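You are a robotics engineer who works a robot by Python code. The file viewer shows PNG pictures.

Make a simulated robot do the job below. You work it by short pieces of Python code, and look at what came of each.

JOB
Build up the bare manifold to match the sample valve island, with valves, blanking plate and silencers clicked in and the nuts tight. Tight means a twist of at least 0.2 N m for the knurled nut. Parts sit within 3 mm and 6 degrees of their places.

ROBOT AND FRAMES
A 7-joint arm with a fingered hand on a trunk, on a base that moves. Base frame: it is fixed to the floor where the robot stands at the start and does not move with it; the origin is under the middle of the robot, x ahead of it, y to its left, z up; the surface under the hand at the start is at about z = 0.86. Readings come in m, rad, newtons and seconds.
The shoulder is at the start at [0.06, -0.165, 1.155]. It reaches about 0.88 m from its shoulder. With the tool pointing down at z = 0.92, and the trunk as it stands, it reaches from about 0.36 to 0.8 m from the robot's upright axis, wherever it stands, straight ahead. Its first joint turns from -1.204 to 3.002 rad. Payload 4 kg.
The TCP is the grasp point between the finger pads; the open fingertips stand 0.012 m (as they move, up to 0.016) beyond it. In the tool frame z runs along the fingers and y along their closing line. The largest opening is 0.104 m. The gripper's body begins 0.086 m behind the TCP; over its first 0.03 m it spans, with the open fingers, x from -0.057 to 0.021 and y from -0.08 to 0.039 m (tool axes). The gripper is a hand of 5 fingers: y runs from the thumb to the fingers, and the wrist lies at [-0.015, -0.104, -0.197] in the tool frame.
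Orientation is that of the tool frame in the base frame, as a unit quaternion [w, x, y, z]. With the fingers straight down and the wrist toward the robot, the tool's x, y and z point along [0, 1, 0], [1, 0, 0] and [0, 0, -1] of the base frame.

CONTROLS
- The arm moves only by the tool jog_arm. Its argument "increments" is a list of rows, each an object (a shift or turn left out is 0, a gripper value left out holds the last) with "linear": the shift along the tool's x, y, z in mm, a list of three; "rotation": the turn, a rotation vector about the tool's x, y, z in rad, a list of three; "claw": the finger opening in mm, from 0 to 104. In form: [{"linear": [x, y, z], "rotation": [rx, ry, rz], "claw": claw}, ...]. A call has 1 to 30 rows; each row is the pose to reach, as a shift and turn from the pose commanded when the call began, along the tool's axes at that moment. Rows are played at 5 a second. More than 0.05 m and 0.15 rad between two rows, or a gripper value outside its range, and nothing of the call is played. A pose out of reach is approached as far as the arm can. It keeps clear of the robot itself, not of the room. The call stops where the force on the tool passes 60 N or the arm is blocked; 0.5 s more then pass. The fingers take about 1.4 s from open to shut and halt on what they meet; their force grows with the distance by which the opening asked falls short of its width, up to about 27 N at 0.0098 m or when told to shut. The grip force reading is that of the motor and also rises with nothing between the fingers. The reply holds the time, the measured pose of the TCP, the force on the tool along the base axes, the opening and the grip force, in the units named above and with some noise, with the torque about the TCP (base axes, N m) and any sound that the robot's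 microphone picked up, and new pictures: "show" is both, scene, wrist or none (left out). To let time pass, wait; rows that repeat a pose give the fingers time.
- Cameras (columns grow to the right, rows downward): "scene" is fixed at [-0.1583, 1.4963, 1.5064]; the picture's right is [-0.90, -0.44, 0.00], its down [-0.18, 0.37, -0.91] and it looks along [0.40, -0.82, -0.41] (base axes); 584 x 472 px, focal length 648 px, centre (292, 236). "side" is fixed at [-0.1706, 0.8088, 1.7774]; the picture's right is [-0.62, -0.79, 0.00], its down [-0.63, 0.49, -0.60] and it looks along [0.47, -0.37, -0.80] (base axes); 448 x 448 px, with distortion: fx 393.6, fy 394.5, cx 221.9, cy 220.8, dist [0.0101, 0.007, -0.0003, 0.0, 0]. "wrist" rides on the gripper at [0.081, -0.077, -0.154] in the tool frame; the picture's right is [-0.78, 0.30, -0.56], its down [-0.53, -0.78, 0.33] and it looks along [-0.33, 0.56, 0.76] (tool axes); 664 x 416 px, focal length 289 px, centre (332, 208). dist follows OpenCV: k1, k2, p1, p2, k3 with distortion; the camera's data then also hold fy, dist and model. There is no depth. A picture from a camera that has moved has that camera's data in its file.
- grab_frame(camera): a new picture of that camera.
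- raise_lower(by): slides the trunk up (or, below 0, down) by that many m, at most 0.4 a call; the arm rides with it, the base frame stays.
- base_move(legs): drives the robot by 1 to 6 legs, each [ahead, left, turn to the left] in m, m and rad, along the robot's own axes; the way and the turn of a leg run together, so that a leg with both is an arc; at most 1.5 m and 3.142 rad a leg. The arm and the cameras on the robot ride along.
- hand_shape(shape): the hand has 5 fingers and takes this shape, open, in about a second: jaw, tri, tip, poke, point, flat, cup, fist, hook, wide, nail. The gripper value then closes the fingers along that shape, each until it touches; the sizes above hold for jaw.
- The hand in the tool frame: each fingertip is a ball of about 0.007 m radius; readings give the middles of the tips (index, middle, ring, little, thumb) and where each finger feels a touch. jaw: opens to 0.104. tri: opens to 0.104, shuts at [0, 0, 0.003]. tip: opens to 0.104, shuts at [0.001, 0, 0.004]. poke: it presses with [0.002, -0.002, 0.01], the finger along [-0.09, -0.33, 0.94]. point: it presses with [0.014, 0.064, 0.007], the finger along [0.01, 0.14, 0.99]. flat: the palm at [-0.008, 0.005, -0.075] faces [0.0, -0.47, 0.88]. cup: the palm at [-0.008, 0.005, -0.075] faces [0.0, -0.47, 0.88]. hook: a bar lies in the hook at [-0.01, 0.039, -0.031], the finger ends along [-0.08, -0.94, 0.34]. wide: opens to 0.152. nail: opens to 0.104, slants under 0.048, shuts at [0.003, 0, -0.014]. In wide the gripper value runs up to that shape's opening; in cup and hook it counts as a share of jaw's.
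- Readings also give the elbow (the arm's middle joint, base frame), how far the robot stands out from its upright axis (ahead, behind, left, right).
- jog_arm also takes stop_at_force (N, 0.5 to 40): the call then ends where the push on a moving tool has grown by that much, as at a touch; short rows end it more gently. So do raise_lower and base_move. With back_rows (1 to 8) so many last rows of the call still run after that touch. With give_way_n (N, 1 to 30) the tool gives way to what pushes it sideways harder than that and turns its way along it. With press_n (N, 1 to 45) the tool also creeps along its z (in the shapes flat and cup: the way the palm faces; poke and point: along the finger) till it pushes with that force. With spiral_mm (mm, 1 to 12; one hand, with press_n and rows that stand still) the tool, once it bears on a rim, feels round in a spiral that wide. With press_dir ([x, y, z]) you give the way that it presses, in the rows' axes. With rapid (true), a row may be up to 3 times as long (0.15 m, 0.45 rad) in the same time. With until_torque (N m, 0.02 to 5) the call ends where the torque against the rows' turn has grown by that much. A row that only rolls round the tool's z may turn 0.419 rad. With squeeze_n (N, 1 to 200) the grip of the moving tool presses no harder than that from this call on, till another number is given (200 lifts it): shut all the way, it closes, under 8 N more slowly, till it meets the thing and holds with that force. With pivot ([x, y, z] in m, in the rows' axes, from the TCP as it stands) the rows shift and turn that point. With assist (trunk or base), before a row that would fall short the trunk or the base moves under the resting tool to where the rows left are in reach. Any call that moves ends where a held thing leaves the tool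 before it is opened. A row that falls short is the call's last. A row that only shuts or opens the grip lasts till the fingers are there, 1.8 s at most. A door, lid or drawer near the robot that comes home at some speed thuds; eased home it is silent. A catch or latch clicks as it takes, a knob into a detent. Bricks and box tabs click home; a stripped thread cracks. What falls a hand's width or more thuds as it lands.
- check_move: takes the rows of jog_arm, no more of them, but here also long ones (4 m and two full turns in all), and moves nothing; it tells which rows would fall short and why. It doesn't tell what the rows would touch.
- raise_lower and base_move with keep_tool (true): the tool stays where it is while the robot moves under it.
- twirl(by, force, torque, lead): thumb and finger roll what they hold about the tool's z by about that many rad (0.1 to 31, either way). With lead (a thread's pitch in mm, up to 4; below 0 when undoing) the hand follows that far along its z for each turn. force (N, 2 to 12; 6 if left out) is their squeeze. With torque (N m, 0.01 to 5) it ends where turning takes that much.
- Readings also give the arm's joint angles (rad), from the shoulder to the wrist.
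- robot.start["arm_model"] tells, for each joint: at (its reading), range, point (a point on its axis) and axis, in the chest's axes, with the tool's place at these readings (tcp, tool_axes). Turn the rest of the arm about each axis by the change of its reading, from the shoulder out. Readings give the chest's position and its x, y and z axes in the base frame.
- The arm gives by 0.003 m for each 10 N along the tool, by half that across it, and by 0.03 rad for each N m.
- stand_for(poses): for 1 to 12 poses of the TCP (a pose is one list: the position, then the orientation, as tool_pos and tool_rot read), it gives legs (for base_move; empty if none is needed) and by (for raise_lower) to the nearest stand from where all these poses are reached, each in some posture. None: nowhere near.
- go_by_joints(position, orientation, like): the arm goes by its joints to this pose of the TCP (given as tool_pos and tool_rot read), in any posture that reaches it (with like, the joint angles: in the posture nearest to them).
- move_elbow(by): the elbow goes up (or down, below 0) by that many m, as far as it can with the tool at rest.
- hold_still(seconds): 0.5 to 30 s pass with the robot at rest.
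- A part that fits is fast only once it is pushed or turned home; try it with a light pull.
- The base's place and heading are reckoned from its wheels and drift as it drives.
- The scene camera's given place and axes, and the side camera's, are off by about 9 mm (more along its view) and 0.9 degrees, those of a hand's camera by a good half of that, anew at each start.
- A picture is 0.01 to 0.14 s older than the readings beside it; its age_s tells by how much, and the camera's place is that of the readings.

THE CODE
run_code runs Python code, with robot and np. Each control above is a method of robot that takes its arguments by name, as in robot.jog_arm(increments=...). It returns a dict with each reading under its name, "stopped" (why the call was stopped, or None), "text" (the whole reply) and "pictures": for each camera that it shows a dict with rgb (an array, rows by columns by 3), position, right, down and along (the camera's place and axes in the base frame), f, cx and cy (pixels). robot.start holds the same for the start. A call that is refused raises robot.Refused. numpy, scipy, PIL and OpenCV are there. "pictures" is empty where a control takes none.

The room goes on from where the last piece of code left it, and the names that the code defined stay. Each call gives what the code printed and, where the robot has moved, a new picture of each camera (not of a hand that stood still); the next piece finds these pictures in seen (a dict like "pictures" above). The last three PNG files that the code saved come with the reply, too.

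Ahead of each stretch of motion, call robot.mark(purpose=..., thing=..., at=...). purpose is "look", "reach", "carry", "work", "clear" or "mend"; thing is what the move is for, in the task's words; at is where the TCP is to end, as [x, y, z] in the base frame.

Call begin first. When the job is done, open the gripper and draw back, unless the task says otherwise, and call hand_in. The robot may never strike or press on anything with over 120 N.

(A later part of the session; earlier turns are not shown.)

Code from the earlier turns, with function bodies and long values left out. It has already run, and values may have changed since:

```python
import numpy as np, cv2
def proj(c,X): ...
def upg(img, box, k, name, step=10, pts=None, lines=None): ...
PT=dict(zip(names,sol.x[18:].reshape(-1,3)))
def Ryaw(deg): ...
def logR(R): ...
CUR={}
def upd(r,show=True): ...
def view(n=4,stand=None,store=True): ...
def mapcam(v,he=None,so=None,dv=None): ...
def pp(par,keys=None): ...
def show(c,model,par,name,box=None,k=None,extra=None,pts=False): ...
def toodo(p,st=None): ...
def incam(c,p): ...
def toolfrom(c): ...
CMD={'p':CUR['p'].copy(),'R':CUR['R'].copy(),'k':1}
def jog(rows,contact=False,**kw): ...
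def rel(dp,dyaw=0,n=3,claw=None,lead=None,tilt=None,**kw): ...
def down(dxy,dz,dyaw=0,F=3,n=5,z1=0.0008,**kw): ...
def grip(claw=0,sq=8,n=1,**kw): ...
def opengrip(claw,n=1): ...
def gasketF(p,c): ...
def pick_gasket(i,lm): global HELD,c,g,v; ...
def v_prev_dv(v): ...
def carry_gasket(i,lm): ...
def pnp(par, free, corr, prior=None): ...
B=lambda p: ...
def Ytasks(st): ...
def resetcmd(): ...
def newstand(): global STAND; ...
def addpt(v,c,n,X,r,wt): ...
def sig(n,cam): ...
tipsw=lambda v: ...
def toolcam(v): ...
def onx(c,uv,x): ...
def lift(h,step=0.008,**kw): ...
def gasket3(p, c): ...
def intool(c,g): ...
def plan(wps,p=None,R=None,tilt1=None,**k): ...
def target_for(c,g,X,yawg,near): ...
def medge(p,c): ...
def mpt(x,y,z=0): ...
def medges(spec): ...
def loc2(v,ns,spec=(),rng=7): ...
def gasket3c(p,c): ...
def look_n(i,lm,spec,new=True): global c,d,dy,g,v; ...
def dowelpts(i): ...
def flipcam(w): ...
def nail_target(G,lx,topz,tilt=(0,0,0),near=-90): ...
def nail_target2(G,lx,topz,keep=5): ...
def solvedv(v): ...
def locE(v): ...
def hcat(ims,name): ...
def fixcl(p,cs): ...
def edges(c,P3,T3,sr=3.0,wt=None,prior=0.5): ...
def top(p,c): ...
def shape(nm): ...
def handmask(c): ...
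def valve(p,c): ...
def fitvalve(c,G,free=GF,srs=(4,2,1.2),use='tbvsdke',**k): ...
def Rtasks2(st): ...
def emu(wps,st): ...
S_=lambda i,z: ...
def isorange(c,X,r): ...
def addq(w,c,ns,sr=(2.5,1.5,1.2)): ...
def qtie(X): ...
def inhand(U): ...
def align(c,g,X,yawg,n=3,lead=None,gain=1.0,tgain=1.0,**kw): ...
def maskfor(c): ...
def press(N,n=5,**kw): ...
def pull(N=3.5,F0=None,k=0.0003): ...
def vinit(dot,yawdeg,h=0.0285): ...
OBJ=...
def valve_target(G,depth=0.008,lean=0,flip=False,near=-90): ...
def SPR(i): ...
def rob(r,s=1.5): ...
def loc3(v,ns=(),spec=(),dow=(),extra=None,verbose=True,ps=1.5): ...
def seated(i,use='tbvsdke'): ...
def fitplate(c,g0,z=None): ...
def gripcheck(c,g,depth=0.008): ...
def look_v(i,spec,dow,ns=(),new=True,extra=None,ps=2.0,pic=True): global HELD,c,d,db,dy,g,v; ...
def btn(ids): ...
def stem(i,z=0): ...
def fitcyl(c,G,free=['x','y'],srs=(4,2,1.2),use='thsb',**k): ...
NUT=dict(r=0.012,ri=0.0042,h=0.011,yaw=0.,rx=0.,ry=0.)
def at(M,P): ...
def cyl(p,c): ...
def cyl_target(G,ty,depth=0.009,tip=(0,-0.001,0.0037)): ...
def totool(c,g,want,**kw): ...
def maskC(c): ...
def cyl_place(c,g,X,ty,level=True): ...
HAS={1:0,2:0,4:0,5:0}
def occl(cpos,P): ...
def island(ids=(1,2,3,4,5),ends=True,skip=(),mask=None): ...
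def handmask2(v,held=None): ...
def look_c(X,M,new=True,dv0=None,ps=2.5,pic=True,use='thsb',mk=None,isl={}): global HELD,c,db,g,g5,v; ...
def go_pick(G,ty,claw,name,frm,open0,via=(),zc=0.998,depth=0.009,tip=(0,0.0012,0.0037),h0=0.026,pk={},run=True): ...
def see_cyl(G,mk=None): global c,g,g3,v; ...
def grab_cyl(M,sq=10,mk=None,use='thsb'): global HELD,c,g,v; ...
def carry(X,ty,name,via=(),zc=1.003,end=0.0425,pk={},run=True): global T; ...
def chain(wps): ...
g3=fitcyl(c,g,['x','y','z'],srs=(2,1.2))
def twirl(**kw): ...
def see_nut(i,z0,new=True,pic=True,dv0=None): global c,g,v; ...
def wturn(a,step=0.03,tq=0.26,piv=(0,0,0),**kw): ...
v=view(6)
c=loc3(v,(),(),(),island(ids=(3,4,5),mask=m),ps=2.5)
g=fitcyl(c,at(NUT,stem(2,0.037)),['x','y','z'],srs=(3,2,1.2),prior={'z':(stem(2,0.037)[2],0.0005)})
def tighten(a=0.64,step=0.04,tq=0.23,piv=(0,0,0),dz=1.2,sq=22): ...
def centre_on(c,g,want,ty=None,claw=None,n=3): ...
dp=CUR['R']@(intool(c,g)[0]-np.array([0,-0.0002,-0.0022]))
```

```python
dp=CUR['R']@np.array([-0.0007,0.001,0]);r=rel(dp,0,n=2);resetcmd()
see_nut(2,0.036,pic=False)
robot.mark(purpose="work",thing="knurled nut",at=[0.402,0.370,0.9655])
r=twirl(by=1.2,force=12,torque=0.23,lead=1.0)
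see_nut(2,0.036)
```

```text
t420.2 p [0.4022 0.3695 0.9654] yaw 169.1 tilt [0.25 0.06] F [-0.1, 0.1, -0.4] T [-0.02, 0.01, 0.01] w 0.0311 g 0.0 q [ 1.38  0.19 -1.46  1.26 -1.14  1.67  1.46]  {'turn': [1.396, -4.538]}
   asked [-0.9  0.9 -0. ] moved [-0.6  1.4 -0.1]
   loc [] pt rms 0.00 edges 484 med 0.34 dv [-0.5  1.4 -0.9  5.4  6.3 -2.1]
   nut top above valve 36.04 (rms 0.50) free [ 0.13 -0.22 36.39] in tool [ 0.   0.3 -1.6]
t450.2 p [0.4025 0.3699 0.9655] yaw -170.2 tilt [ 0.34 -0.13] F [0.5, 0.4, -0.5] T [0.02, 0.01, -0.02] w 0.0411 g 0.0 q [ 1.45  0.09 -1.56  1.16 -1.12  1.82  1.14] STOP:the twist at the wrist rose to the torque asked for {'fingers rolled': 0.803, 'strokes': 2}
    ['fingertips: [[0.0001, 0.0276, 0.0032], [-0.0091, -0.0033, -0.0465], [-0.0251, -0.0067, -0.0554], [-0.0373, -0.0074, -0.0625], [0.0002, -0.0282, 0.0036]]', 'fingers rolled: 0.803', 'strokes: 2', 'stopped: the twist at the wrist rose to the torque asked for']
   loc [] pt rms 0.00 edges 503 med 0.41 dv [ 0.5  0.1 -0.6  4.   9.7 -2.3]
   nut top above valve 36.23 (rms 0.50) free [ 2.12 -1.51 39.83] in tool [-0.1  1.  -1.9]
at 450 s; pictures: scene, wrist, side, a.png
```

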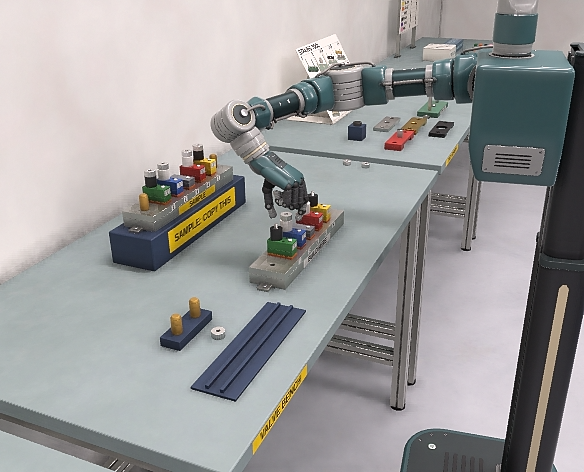

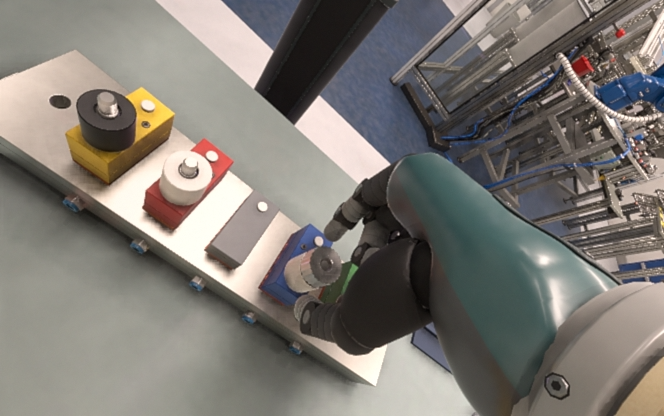

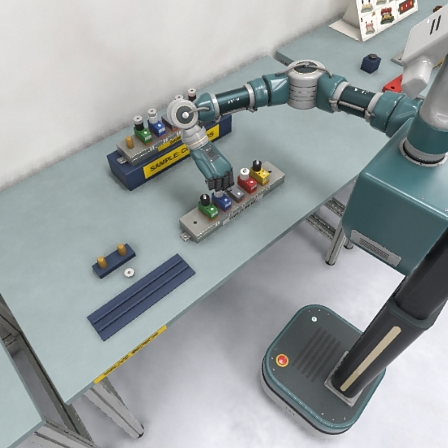

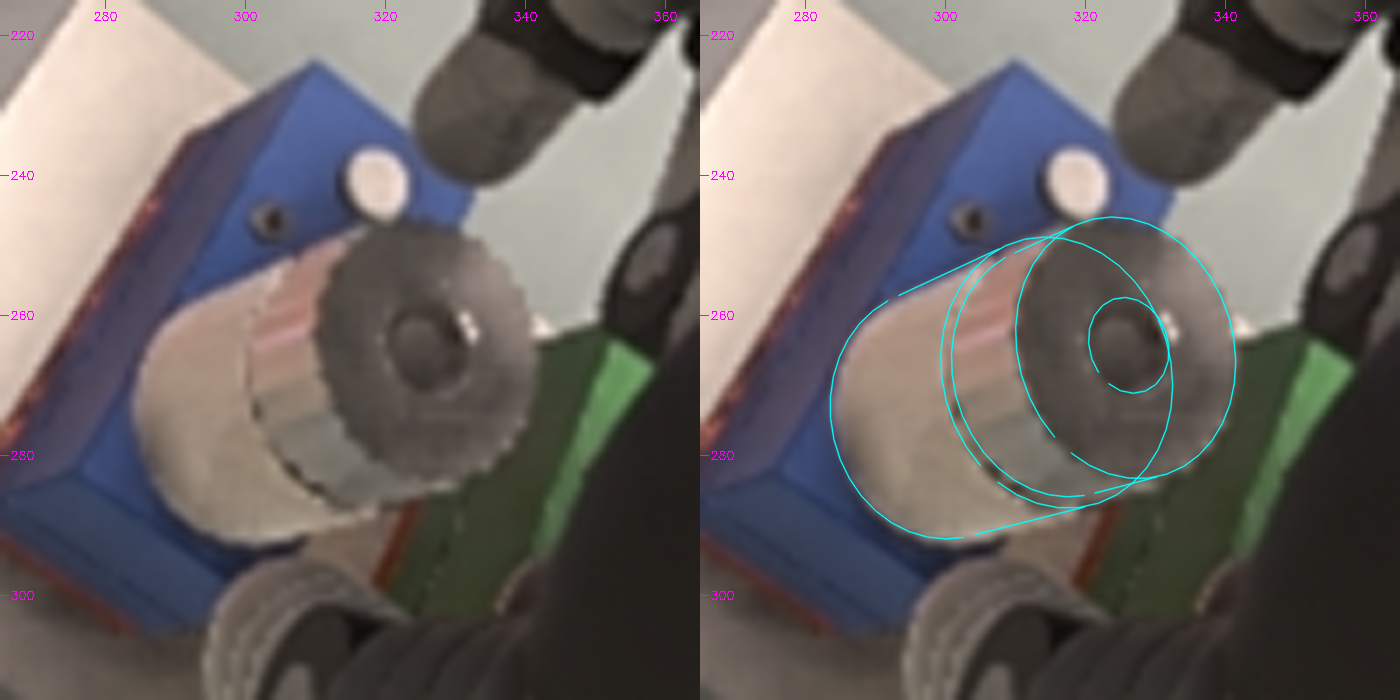

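```python
HAS[2]=2
robot.mark(purpose="work",thing="blue valve",at=[0.4025,0.3699,0.967])
r=grip(0,9,1)
r=pull(4,F0=0,k=0.0008)
r2=opengrip(36);resetcmd()
see_nut(2,0.036)
```

```text
t452.1 p [0.402  0.3696 0.9651] yaw -170.2 tilt [ 0.18 -0.15] F [-0.8, -1.0, 1.0] T [-0.04, 0.01, -0.04] w 0.0193 g 9.2 q [ 1.44  0.09 -1.56  1.15 -1.12  1.82  1.13]  {'mean force': [-0.6, 0.09, -0.01], 'touch': [[0.001, 0.0122, 0.0041], None, None, None, [-0.0006, -0.0117, 0.0032]], 'turn': [1.745, -4.189]}
   tips [[-0.0001, 0.0169, 0.0038], [-0.0085, -0.004, -0.0531], [-0.0243, -0.007, -0.0607], [-0.0359, -0.0069, -0.0671], [-0.0002, -0.0185, 0.0036]]
t453.1 p [0.4026 0.3683 0.9653] yaw -170.2 tilt [ 0.18 -0.15] F [-1.6, 0.0, -6.5] T [-0.02, -0.02, -0.02] w 0.0189 g 8.7 q [ 1.45  0.09 -1.56  1.16 -1.11  1.82  1.14]  {'mean force': [-1.21, -0.04, -6.02], 'touch': [[0.0009, 0.0121, 0.004], None, None, None, [-0.0001, -0.0125, 0.0033]], 'turn': [1.745, -4.189]}
   pull: rose 0.2 mm, Fz -6.0
t455.6 p [0.4033 0.3684 0.9655] yaw -170.2 tilt [ 0.25 -0.06] F [0.4, 0.2, 0.3] T [-0.02, 0.0, 0.01] w 0.0349 g 0.1 q [ 1.45  0.09 -1.56  1.16 -1.12  1.82  1.14]  {'mean force': [-0.11, 0.12, -0.22], 'turn': [1.745, -4.189]}
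   loc [] pt rms 0.00 edges 508 med 0.41 dv [ 0.5 -0.4 -2.2  2.7  9.2  0.5]
   nut top above valve 36.22 (rms 0.39) free [ 1.4  -1.04 38.68] in tool [-0.3  0.1 -2. ]
at 456 s; pictures: scene, wrist, side, a.png
```

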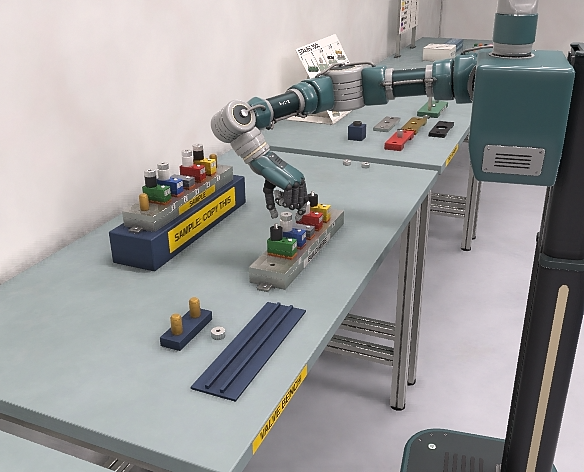

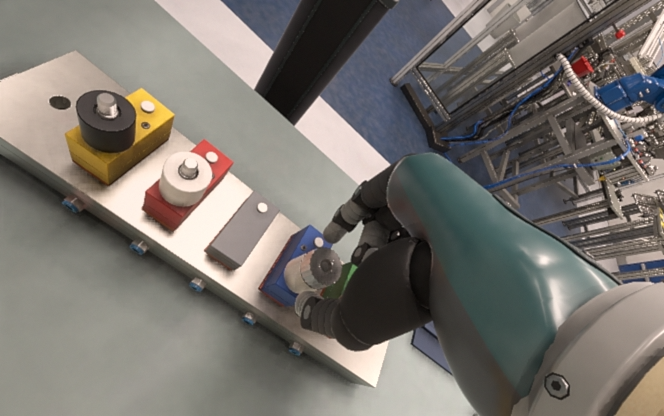

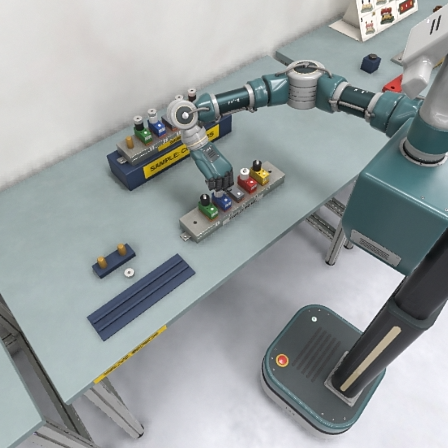

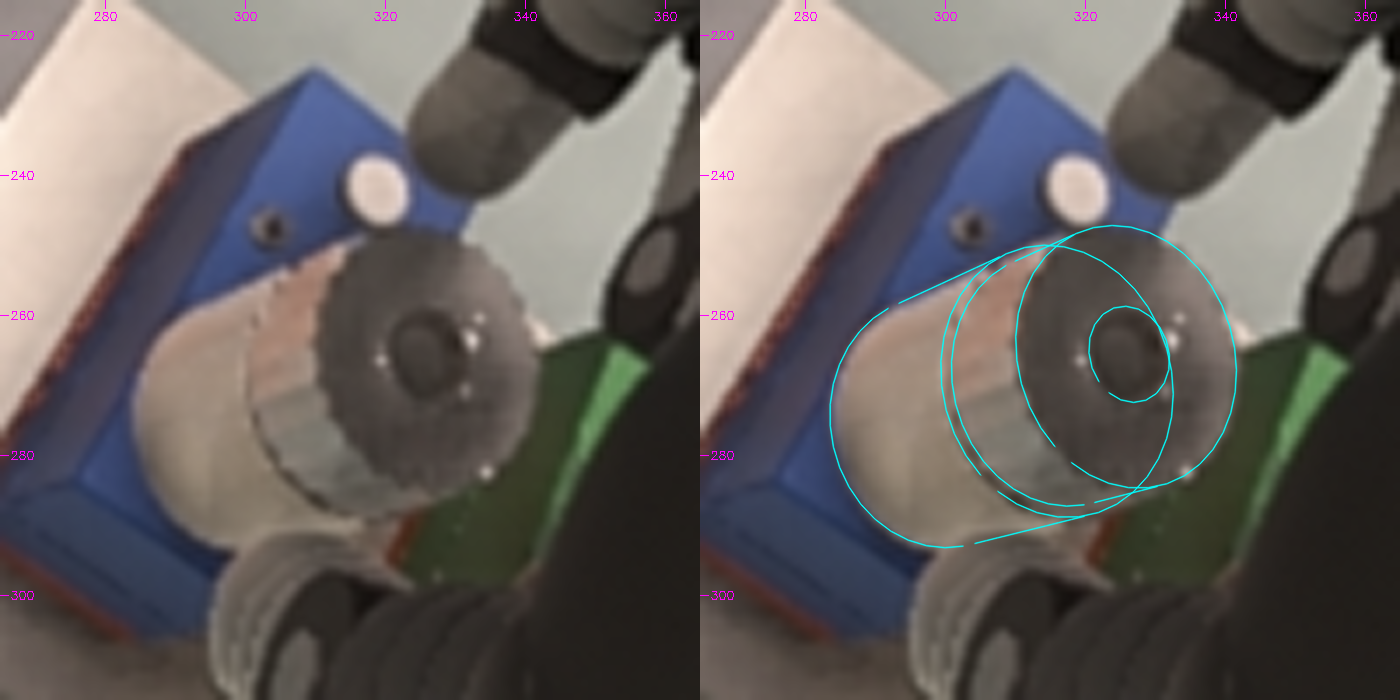

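```python
for n,i in(('nD',4),('nC',5)):
  for ty in(-30,-50,-70,-90,-180,-220,-260):
    for y1 in ((-20,-180) if ty>-150 else (-180,)):
      T=cyl_target(at(NUT,PT[n]),ty,0.004,(0,0,0.0037));S1=toodo(stem(i,0.05));y0=CUR['yaw']
      w=[(CMD['p']+[0,0,0.035],y0),((0.44,0.1,0.998),y0+(ty-y0)*0.45),(T+[0,0.01,0.075],ty),(T,ty),(T+[0,0,0.1],ty),((0.44,0.05,1.0),y1+(ty-y1)*0.4),(S1,y1),(S1-[0,0,0.015],y1)]
      print(n,ty,y1,chain(w)[:90])
```

```text
nD -30 -20 every row is in reach
nD -30 -180 every row is in reach
nD -50 -20 every row is in reach
nD -50 -180 every row is in reach
nD -70 -20 every row is in reach
nD -70 -180 every row is in reach
nD -90 -20 every row is in reach
nD -90 -180 every row is in reach
nD -180 -180 every row is in reach
nD -220 -180 every row is in reach
nD -260 -180 every row is in reach
nC -30 -20 every row is in reach
nC -30 -180 every row is in reach
nC -50 -20 every row is in reach
nC -50 -180 every row is in reach
nC -70 -20 every row is in reach
nC -70 -180 every row is in reach
nC -90 -20 every row is in reach
nC -90 -180 every row is in reach
nC -180 -180 would fall short: row 4, 5 (row 4: joint 6 at its end (1 is at the shoulder); short by 0.0
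nC -220 -180 would fall short: row 3, 4, 5 (row 3: joint 6 at its end (1 is at the shoulder); short by 
nC -260 -180 would fall short: row 3, 4, 5 (row 3: the arm is stretched; short by 0.005 m and 0.017 rad
at 456 s; pictures: scene, wrist, side
```

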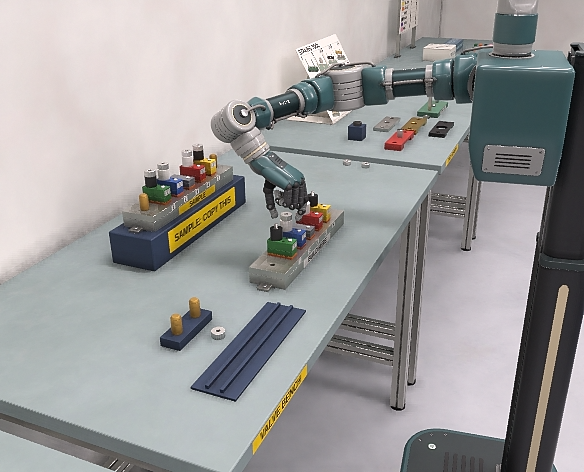

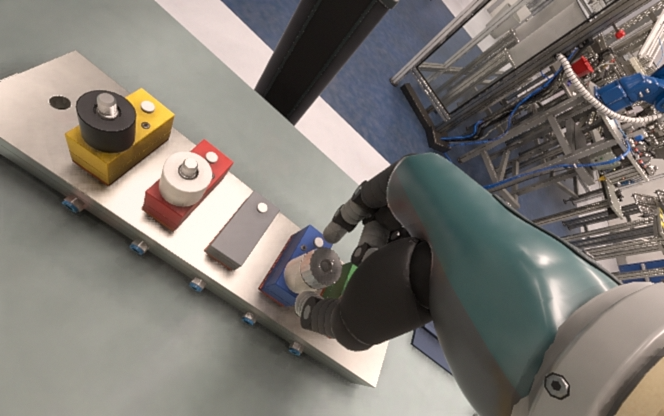

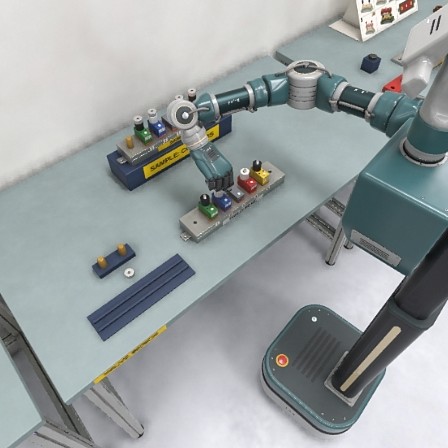

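```python
G=at(NUT,PT['nD']);G['z']=0.8727
r=go_pick(G,-72,40,"knurled nut","knurled nut",None,via=[((0.435,0.12,0.998),-130)],depth=0.004,tip=(0,0,0.0037),h0=0.022,pk=dict(vmax=0.042))
if r: see_cyl(G)
```

```text
20 every row is in reach
t460.0 p [ 0.4597 -0.2811  0.8975] yaw -71.8 tilt [ 0.15 -0.21] F [-0.7, -0.6, 0.0] T [-0.02, 0.02, -0.02] w 0.0381 g 0.1 q [ 1.84  1.55 -2.22  1.74 -2.32  1.31 -1.28]  {'turn': [4.887, -1.222]}
   err mm [ 0.9 -0.4  3.1]
{'x': 458.51, 'y': -286.6, 'z': 872.7} rms 0.33 n 83 {'x': 0.05, 'y': 0.06}
{'x': 458.95, 'y': -285.82, 'z': 874.23} rms 0.32 n 83 {'x': 0.18, 'y': 0.31, 'z': 0.62}
[[0.0001, 0.0267, 0.0043], [-0.0094, -0.0048, -0.0471], [-0.0245, -0.0068, -0.0553], [-0.0364, -0.0079, -0.0615], [-0.0002, -0.028, 0.0034]]
in tool [-0.6  0.4 26.3] [ 0.1 -0.2 24.8]
at 460 s; pictures: scene, wrist, side, a.png
```

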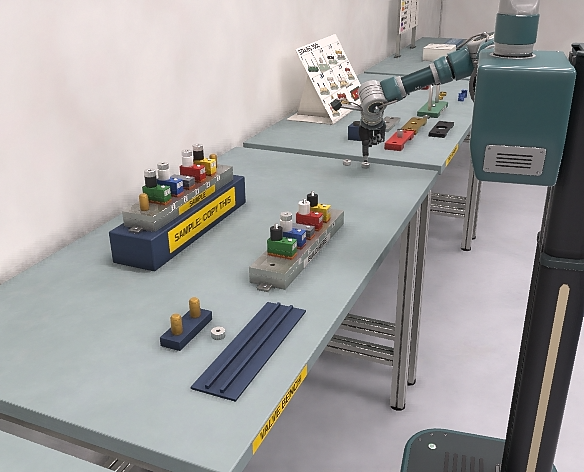

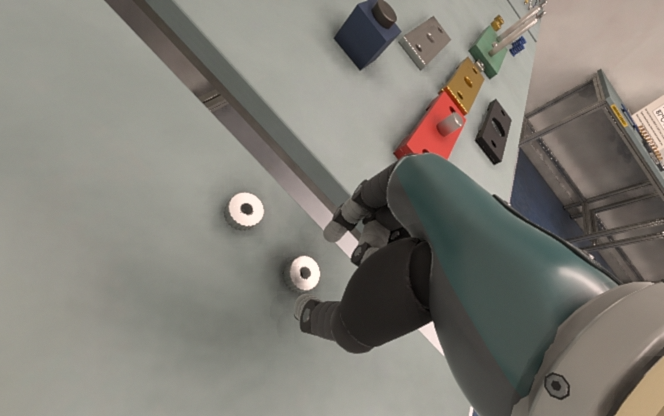

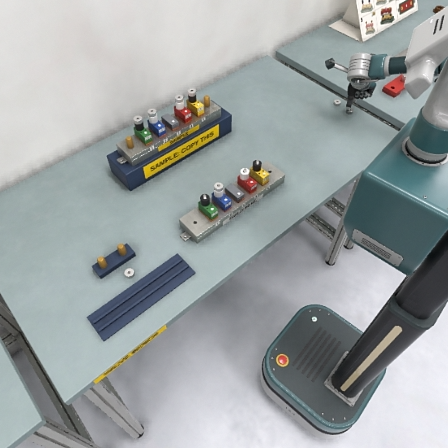

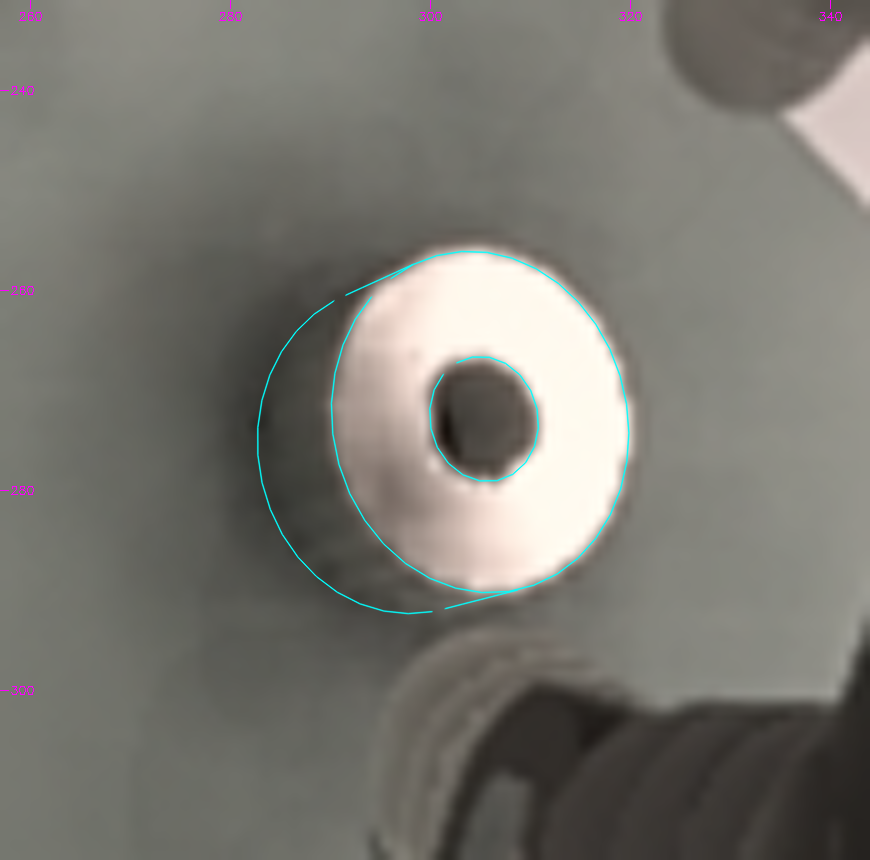

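```python
gn=fitcyl(c,dict(at(NUT,PT['nC']),z=0.8727),srs=(8,5,3,2,1.2));pp(gn,['x','y','z']);OBJ['nC']=gn
def nut_down():
    global v,c,g,g3
    o=0.7*intool(c,g)[0]+0.3*intool(c,g3)[0];dp=CUR['R']@(o-np.array([0.0003,-0.0003,-0.0005]));R=CUR['R'];h=-dp[2]
    zs=list(np.linspace(0.004,h-0.0025,4))+[h-0.0012,h,h+0.0008]
    rows=[{'linear':[float(x) for x in R.T@[0.8*dp[0],0.8*dp[1],-z]*1000]} for z in zs]
    r=jog(rows,stop_at_force=1.5)
    v=view();c=mapcam(v);c['mask']=maskfor(c)
    g=fitcyl(c,g,srs=(5,3,2,1.2));g3=fitcyl(c,g,['x','y','z'],srs=(2,1.2));show(c,cyl,g,'a.png');print(np.round(intool(c,g)[0]*1000,1),np.round(intool(c,g3)[0]*1000,1))
nut_down()
```

```text
{'x': 519.51, 'y': -287.07, 'z': 872.7} rms 0.32 n 84 {'x': 0.05, 'y': 0.05}
t462.5 p [ 0.4609 -0.2811  0.8727] yaw -72.1 tilt [ 0.15 -0.21] F [0.1, 0.0, 0.0] T [-0.01, 0.01, -0.01] w 0.0381 g 0.1 q [ 1.78  1.51 -2.25  1.71 -2.33  1.24 -1.22]  {'turn': [4.712, -1.047]}
[-0.4  0.6 -0.1] [-0.1  0.4 -0.7]
at 462 s; pictures: scene, wrist, side, a.png
```

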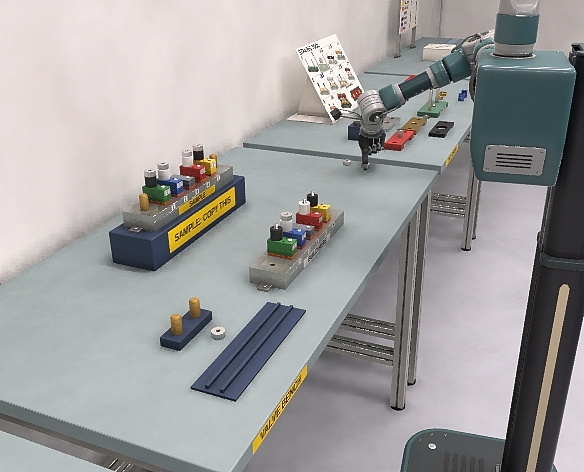

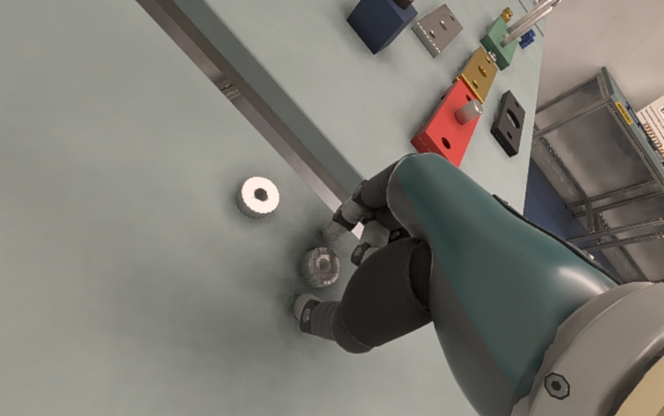

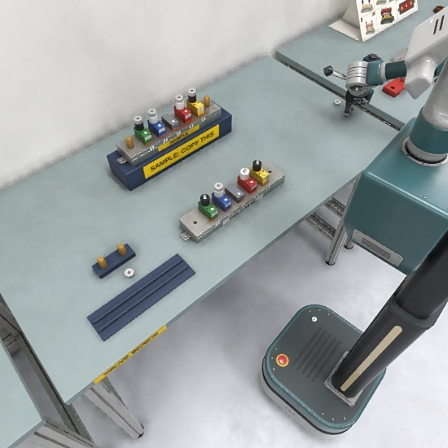

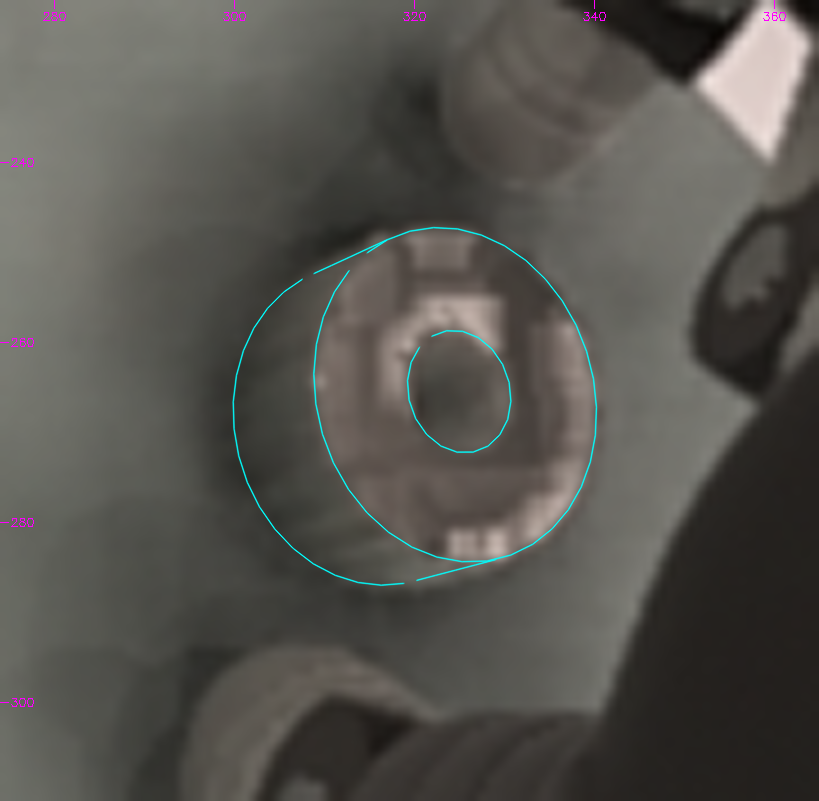

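```python
grab_cyl(NUT,sq=7)
assert 0.018<CUR['width']<0.024
r=carry(stem(5,0.0345+0.009+0.012),-15,"knurled nut",via=[((0.425,0.05,0.996),-35)],zc=0.996,end=0.02,pk=dict(acc=0.009))
if r: look_c(stem(5,0.0345),NUT,dv0=np.zeros(6))
```

```text
t464.2 p [ 0.4607 -0.281   0.8728] yaw -72.1 tilt [ 0.15 -0.21] F [-0.7, 0.5, 0.9] T [0.01, -0.01, -0.01] w 0.0182 g 7.1 q [ 1.78  1.51 -2.25  1.71 -2.33  1.24 -1.22]  {'mean force': [-0.13, 0.08, 0.38], 'touch': [[0.001, 0.0105, 0.0049], None, None, None, [0.001, -0.0138, 0.0031]], 'turn': [4.712, -1.047]}
   tips [[0.0003, 0.0149, 0.0043], [-0.0077, -0.0049, -0.0533], [-0.0249, -0.0076, -0.0608], [-0.0356, -0.0072, -0.0676], [-0.0005, -0.0196, 0.0031]]
{'x': 458.52, 'y': -283.21, 'z': 872.7} rms 0.44 n 60 {'x': 0.06, 'y': 0.07}
in tool [-0.2 -1.3  0.1]
{'rx': -0.73, 'ry': -1.43, 'x': 458.58, 'y': -282.87, 'z': 873.16} rms 0.38 n 58 {'x': 0.3, 'y': 0.64, 'z': 1.03, 'rx': 1.02, 'ry': 0.7}
21 every row is in reach
t468.9 p [0.408  0.2197 0.9875] yaw -15.0 tilt [0.04 0.32] F [-0.8, 0.3, -0.2] T [0.02, -0.01, 0.0] w 0.0168 g 6.9 q [ 1.78  0.61 -1.92  2.28 -2.14  1.63 -1.  ]  {'touch': [[0.0011, 0.0107, 0.0036], None, None, None, [0.0019, -0.0144, 0.0019]], 'turn': [4.538, -1.396]}
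   err mm [-2.4 -0.4  1.9]
   loc [] pt rms 0.00 edges 525 med 0.35 dv [-0.9 -1.3 -1.4  2.5 -0.4 -0.7]
   pred top [-2.48 -0.01 20.81] bottom [-2.49  0.07  8.81] axis [ 0.1 -0.4] in tool [-0.2 -1.3  0.1] rms 0.00
   fit3 top [-2.16  0.98 20.84] bottom [-2.18  1.07  8.85] axis [ 0.1 -0.4] in tool [ 0.8 -1.3  0.1] rms 0.65
   fit5 top [-2.41  1.32 21.78] bottom [-3.01  2.07  9.81] axis [ 2.8 -3.6] in tool [ 1.1 -1.6 -0.8] rms 0.40
at 469 s; pictures: scene, wrist, side, b.png, a.png
```

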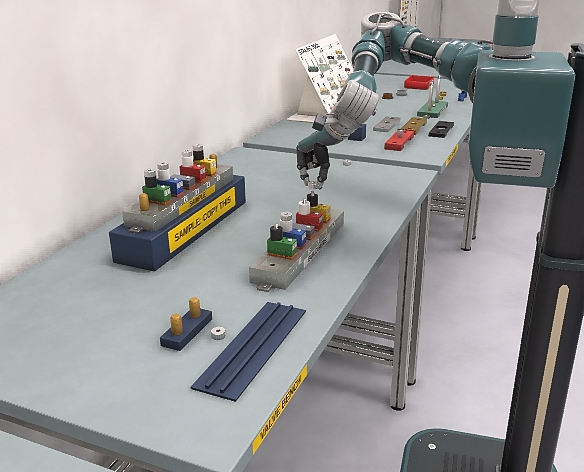

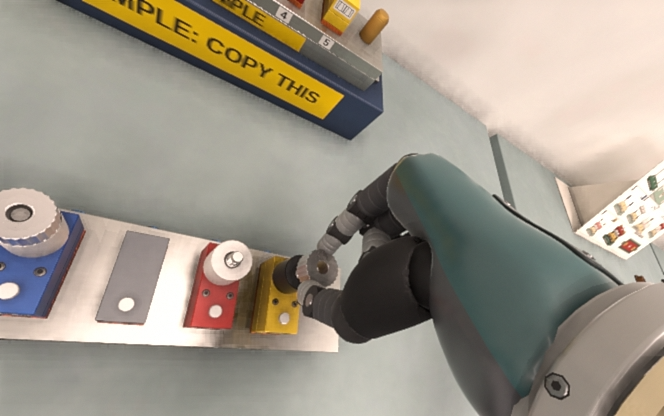

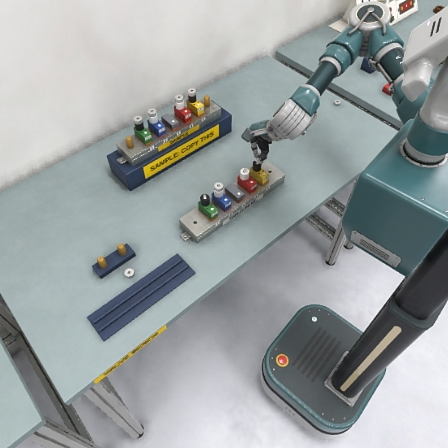

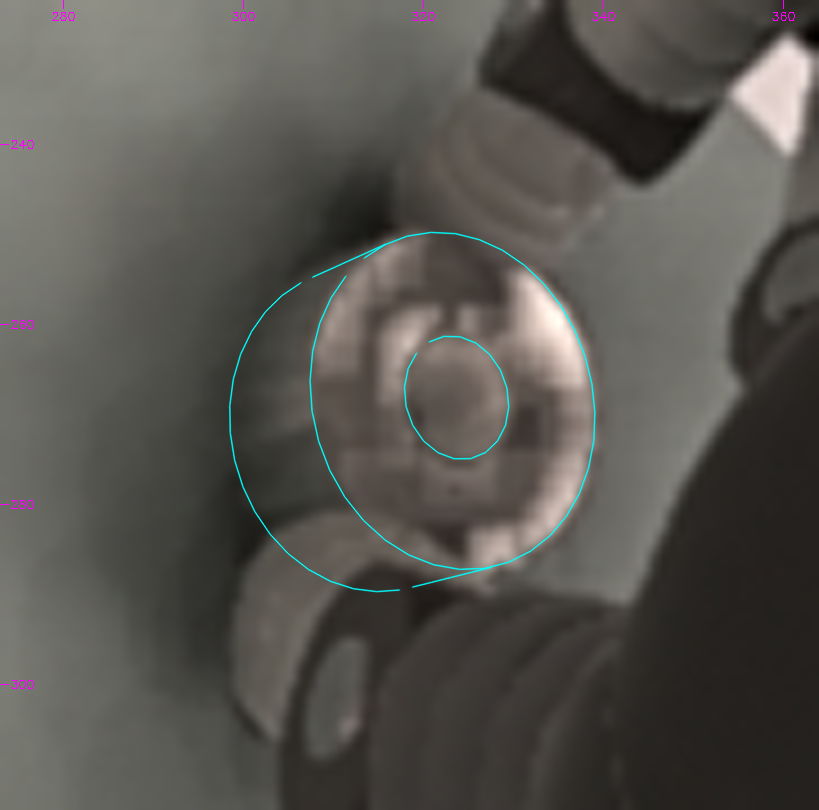

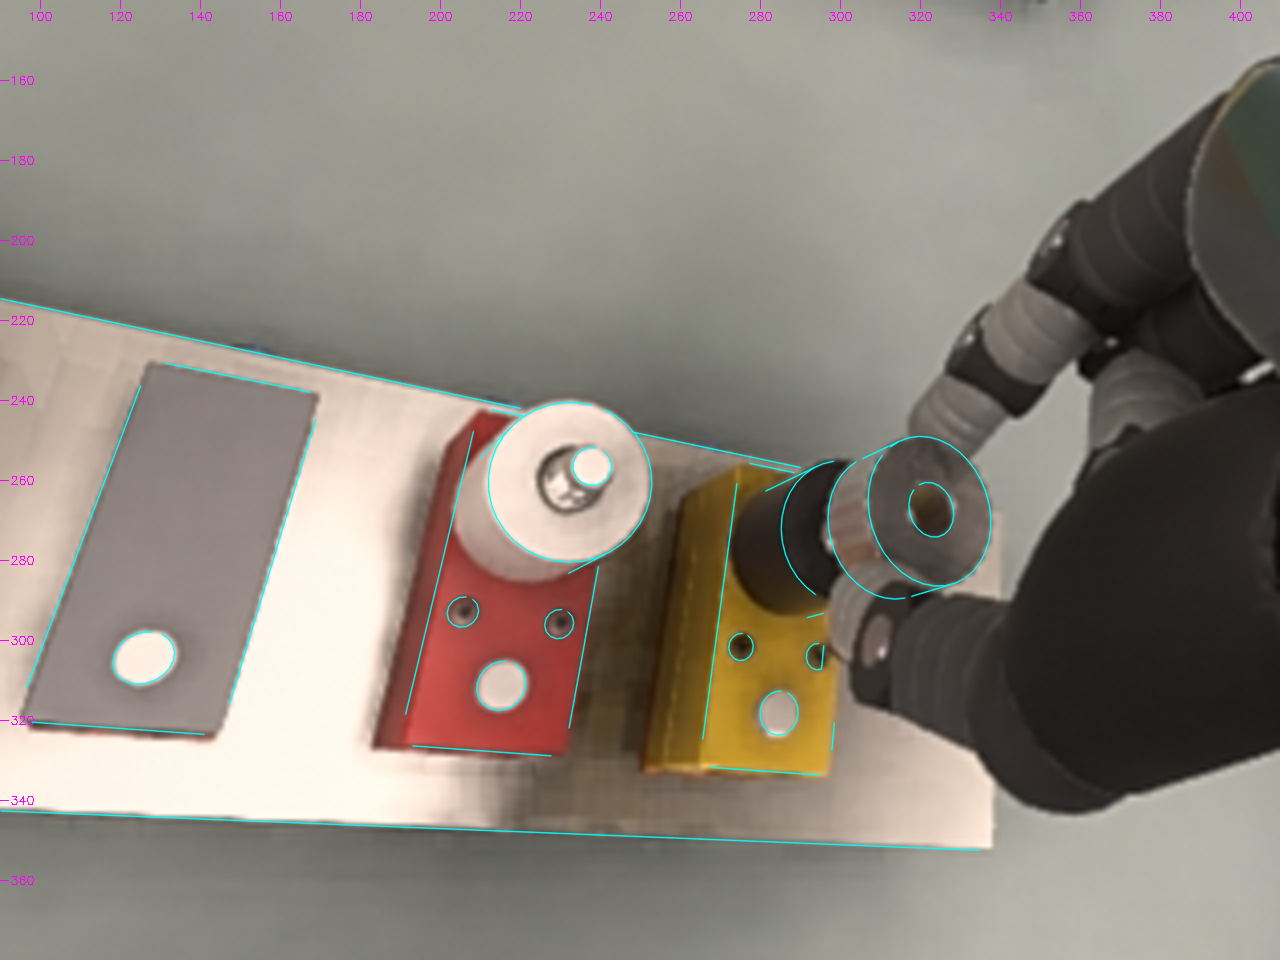

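```python
HELD=incam(c,g)
r=down([0.0021,-0.001],0.0055,F=2,n=2,z1=0.0015)
look_c(stem(5,0.0345),NUT)
a=upg(c['rgb'],(275,230,355,310),9,None,step=20);b=upg(c['rgb'],(275,230,355,310),9,None,lines=[proj(c,l[0]) for l in cyl(g,c)],pts=g['_pts'][0],step=20);hcat([a,b],'a.png')
```

```text
t469.8 p [0.4106 0.2194 0.9801] yaw -15.0 tilt [0.04 0.32] F [-0.6, 0.6, -0.9] T [0.01, 0.02, 0.04] w 0.0178 g 7.1 q [ 1.77  0.61 -1.93  2.27 -2.16  1.62 -1.  ]  {'touch': [[0.0001, 0.0113, 0.0037], None, None, None, [0.001, -0.0141, 0.0023]], 'turn': [4.538, -1.396]}
   asked [ 2.1 -1.  -5.5] moved [ 2.6 -0.3 -7.4]
   loc [] pt rms 0.00 edges 492 med 0.39 dv [-0.2  1.  -0.9  4.5 -0.9 -0. ]
   pred top [-0.01  0.45 14.7 ] bottom [-0.03  0.54  2.7 ] axis [ 0.1 -0.5] in tool [ 0.8 -1.3  0.1] rms 0.00
   fit3 top [-0.41 -0.21 14.95] bottom [-0.43 -0.12  2.95] axis [ 0.1 -0.5] in tool [ 0.1 -1.5 -0.2] rms 0.65
   fit5 top [-0.82  0.49 16.58] bottom [-1.21  1.27  4.61] axis [ 1.8 -3.7] in tool [ 0.6 -2.1 -1.8] rms 0.44
at 470 s; pictures: scene, wrist, side, a.png
```

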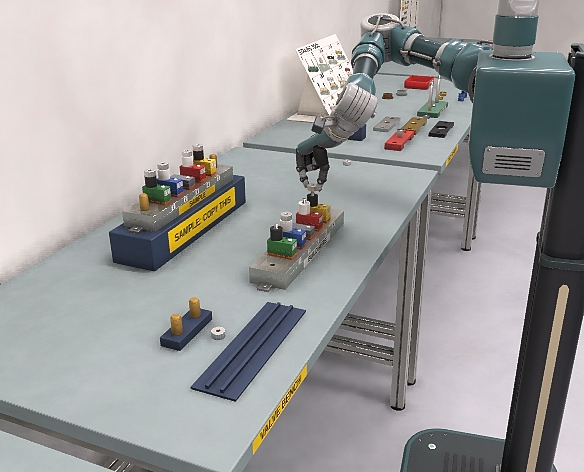

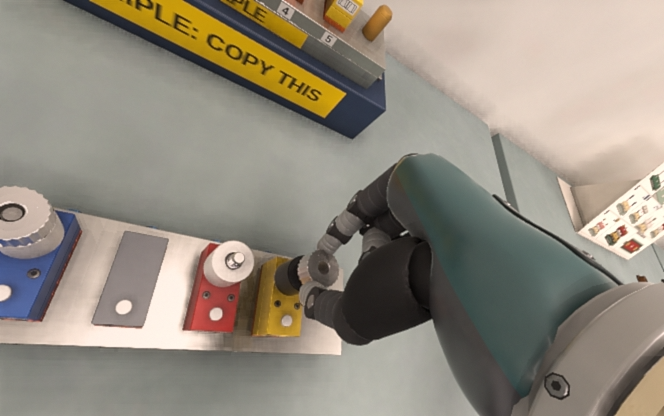

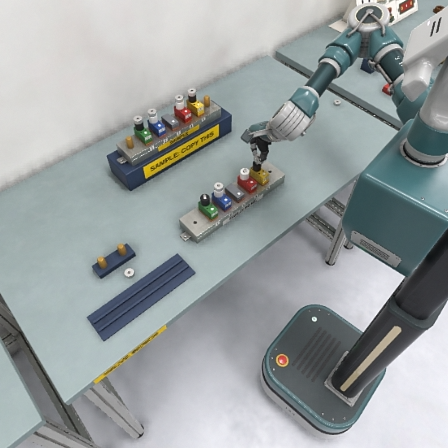

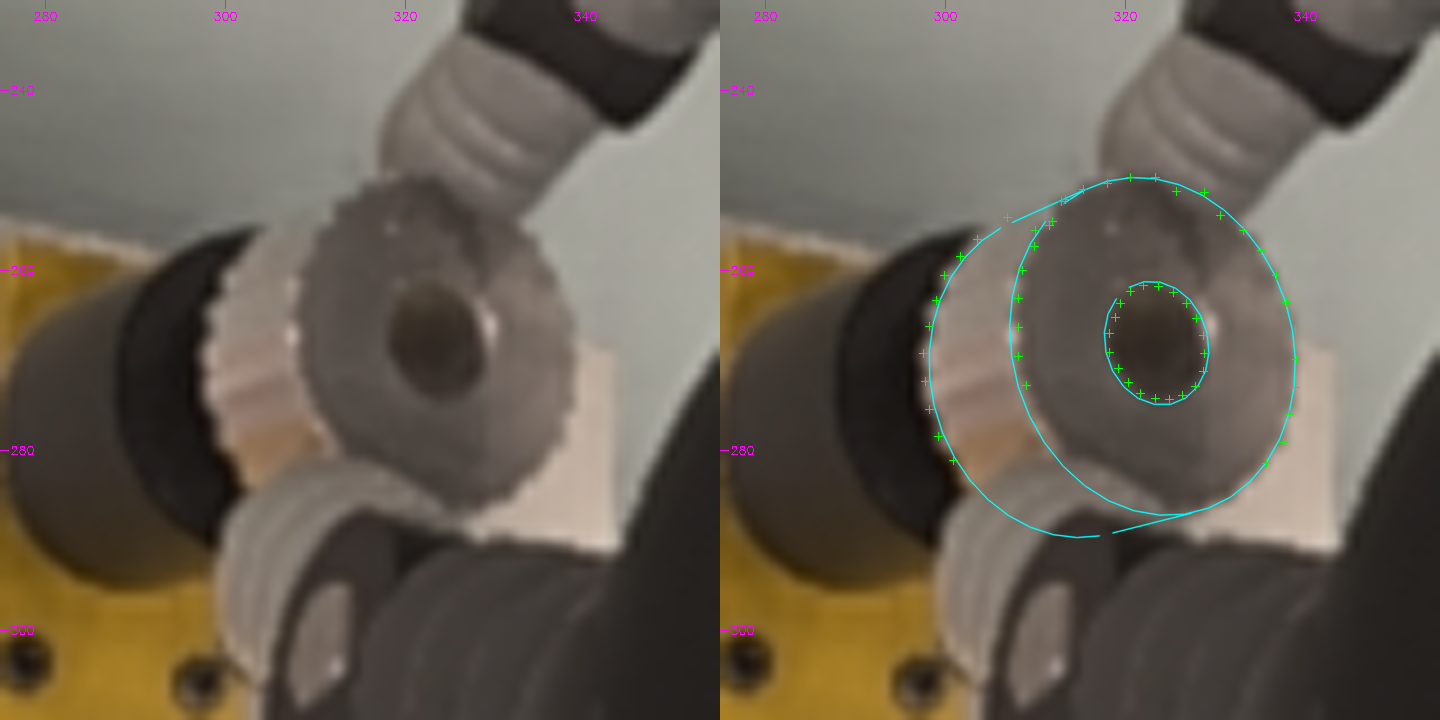

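```python
r=down([0.0004,-0.0002],0.013,F=2,n=8,z1=0.0014)
look_c(stem(5,0.0345),NUT)
a=upg(c['rgb'],(275,230,355,310),9,None,step=20);b=upg(c['rgb'],(275,230,355,310),9,None,lines=[proj(c,l[0]) for l in cyl(g,c)],pts=g['_pts'][0],step=20);hcat([a,b],'a.png')
```

```text
t471.7 p [0.41   0.2192 0.9735] yaw -14.8 tilt [0.04 0.32] F [1.3, 1.2, -0.6] T [-0.02, -0.02, -0.01] w 0.0173 g 7.4 q [ 1.75  0.61 -1.94  2.26 -2.19  1.61 -0.99] STOP:stopped in row 7: the force on the tool changed by as much as was asked; the commanded pose now lies on the row's line, as far along as the tool got {'touch': [[0.0011, 0.0104, 0.0036], None, None, None, [0.001, -0.0144, 0.0033]], 'turn': [4.538, -1.396]}
   asked [  0.4  -0.2 -13. ] moved [-0.6 -0.2 -6.6]
   loc [] pt rms 0.00 edges 459 med 0.41 dv [ 0.2 -1.1 -1.   2.1 -2.  -1. ]
   pred top [ 0.2  -0.39  6.66] bottom [ 0.18 -0.31 -5.34] axis [ 0.1 -0.4] in tool [ 0.8 -1.3  0.1] rms 0.00
   fit3 top [-0.15 -0.1   6.88] bottom [-0.17 -0.02 -5.12] axis [ 0.1 -0.4] in tool [ 1.  -1.7 -0.1] rms 0.56
   fit5 top [-0.5   0.4   7.91] bottom [-0.73  0.9  -4.08] axis [ 1.1 -2.4] in tool [ 1.4 -2.2 -1.2] rms 0.44
at 472 s; pictures: scene, wrist, side, a.png
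```

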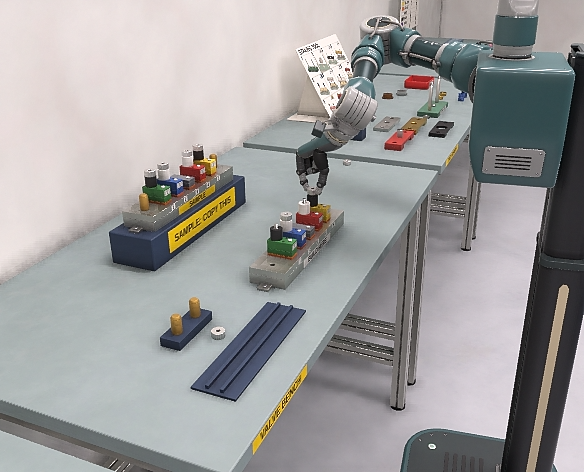

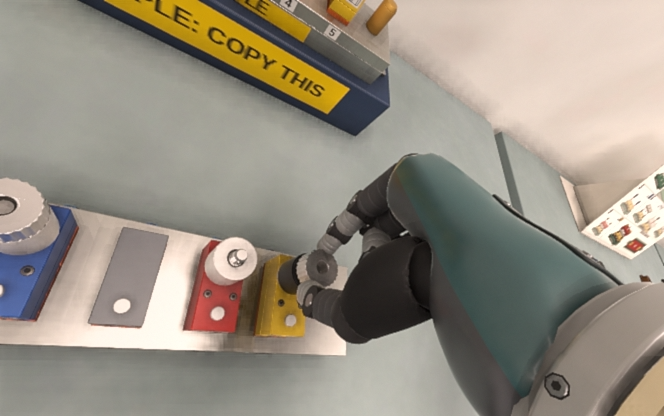

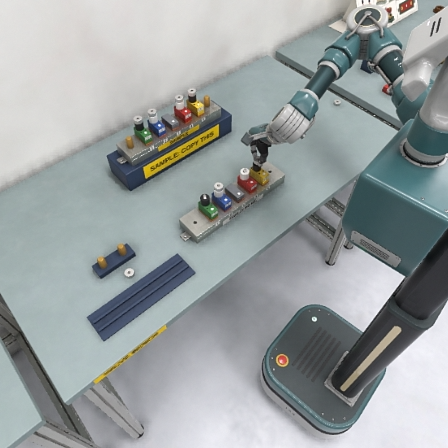

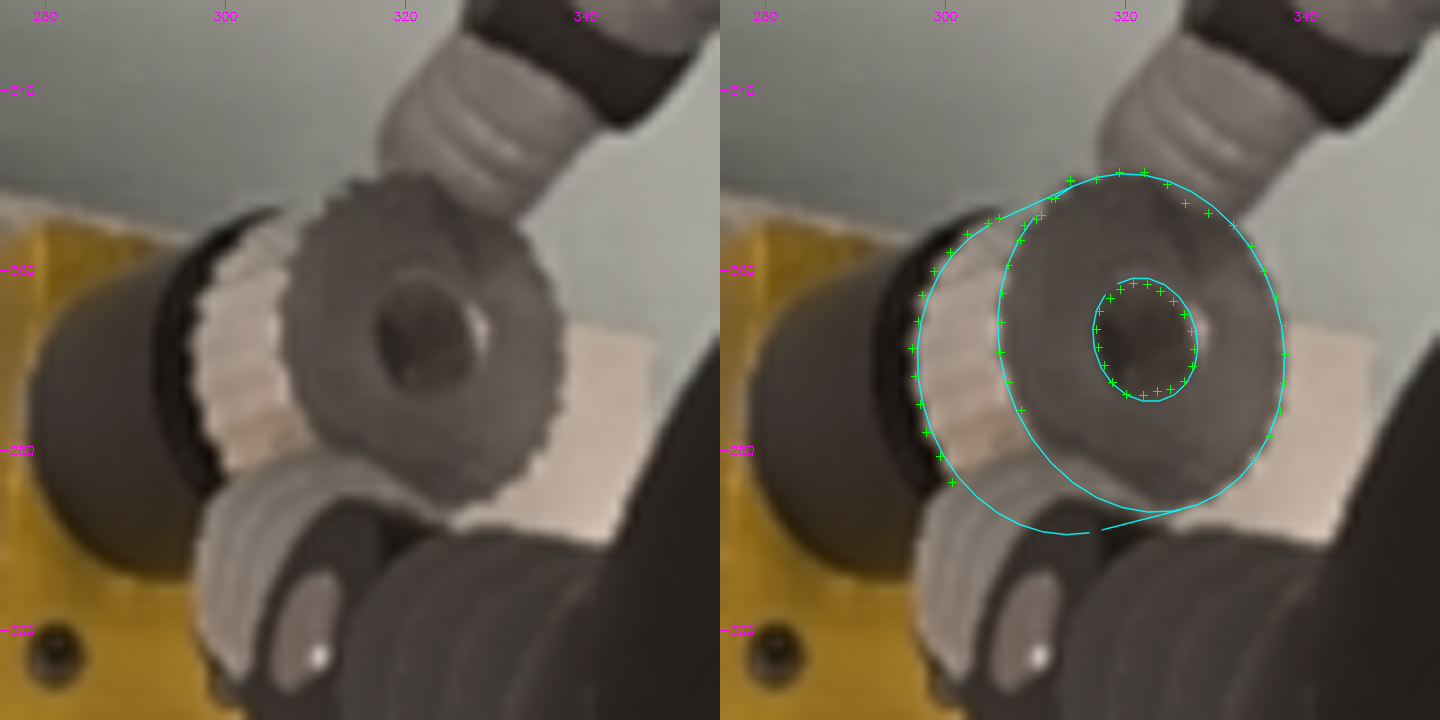

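```python
robot.mark(purpose="work",thing="knurled nut",at=[0.410,0.2192,0.9665])
r=twirl(by=17.5,force=6,lead=2.2)
see_nut(5,0.0367)
```

```text
t519.3 p [0.4105 0.2192 0.9681] yaw -15.0 tilt [-0.03  0.41] F [0.4, -0.2, 0.8] T [-0.01, -0.04, 0.05] w 0.0241 g 0.1 q [ 1.74  0.61 -1.95  2.26 -2.2   1.61 -0.98]  {'fingers rolled': 17.541, 'strokes': 24}
    ['fingertips: [[0.0106, 0.018, 0.0053], [-0.0085, -0.0034, -0.0515], [-0.0249, -0.0061, -0.0595], [-0.0369, -0.0072, -0.0652], [-0.0069, -0.0211, 0.0038]]', 'fingers rolled: 17.541', 'strokes: 24']
   loc [] pt rms 0.00 edges 434 med 0.45 dv [-0.3  0.3 -1.7  2.8 -2.7 -3.2]
   nut top above valve 36.43 (rms 0.50) free [-0.19  0.1  36.66] in tool [ 1.1 -1.5 -0.4]
at 519 s; pictures: scene, wrist, side, a.png
```

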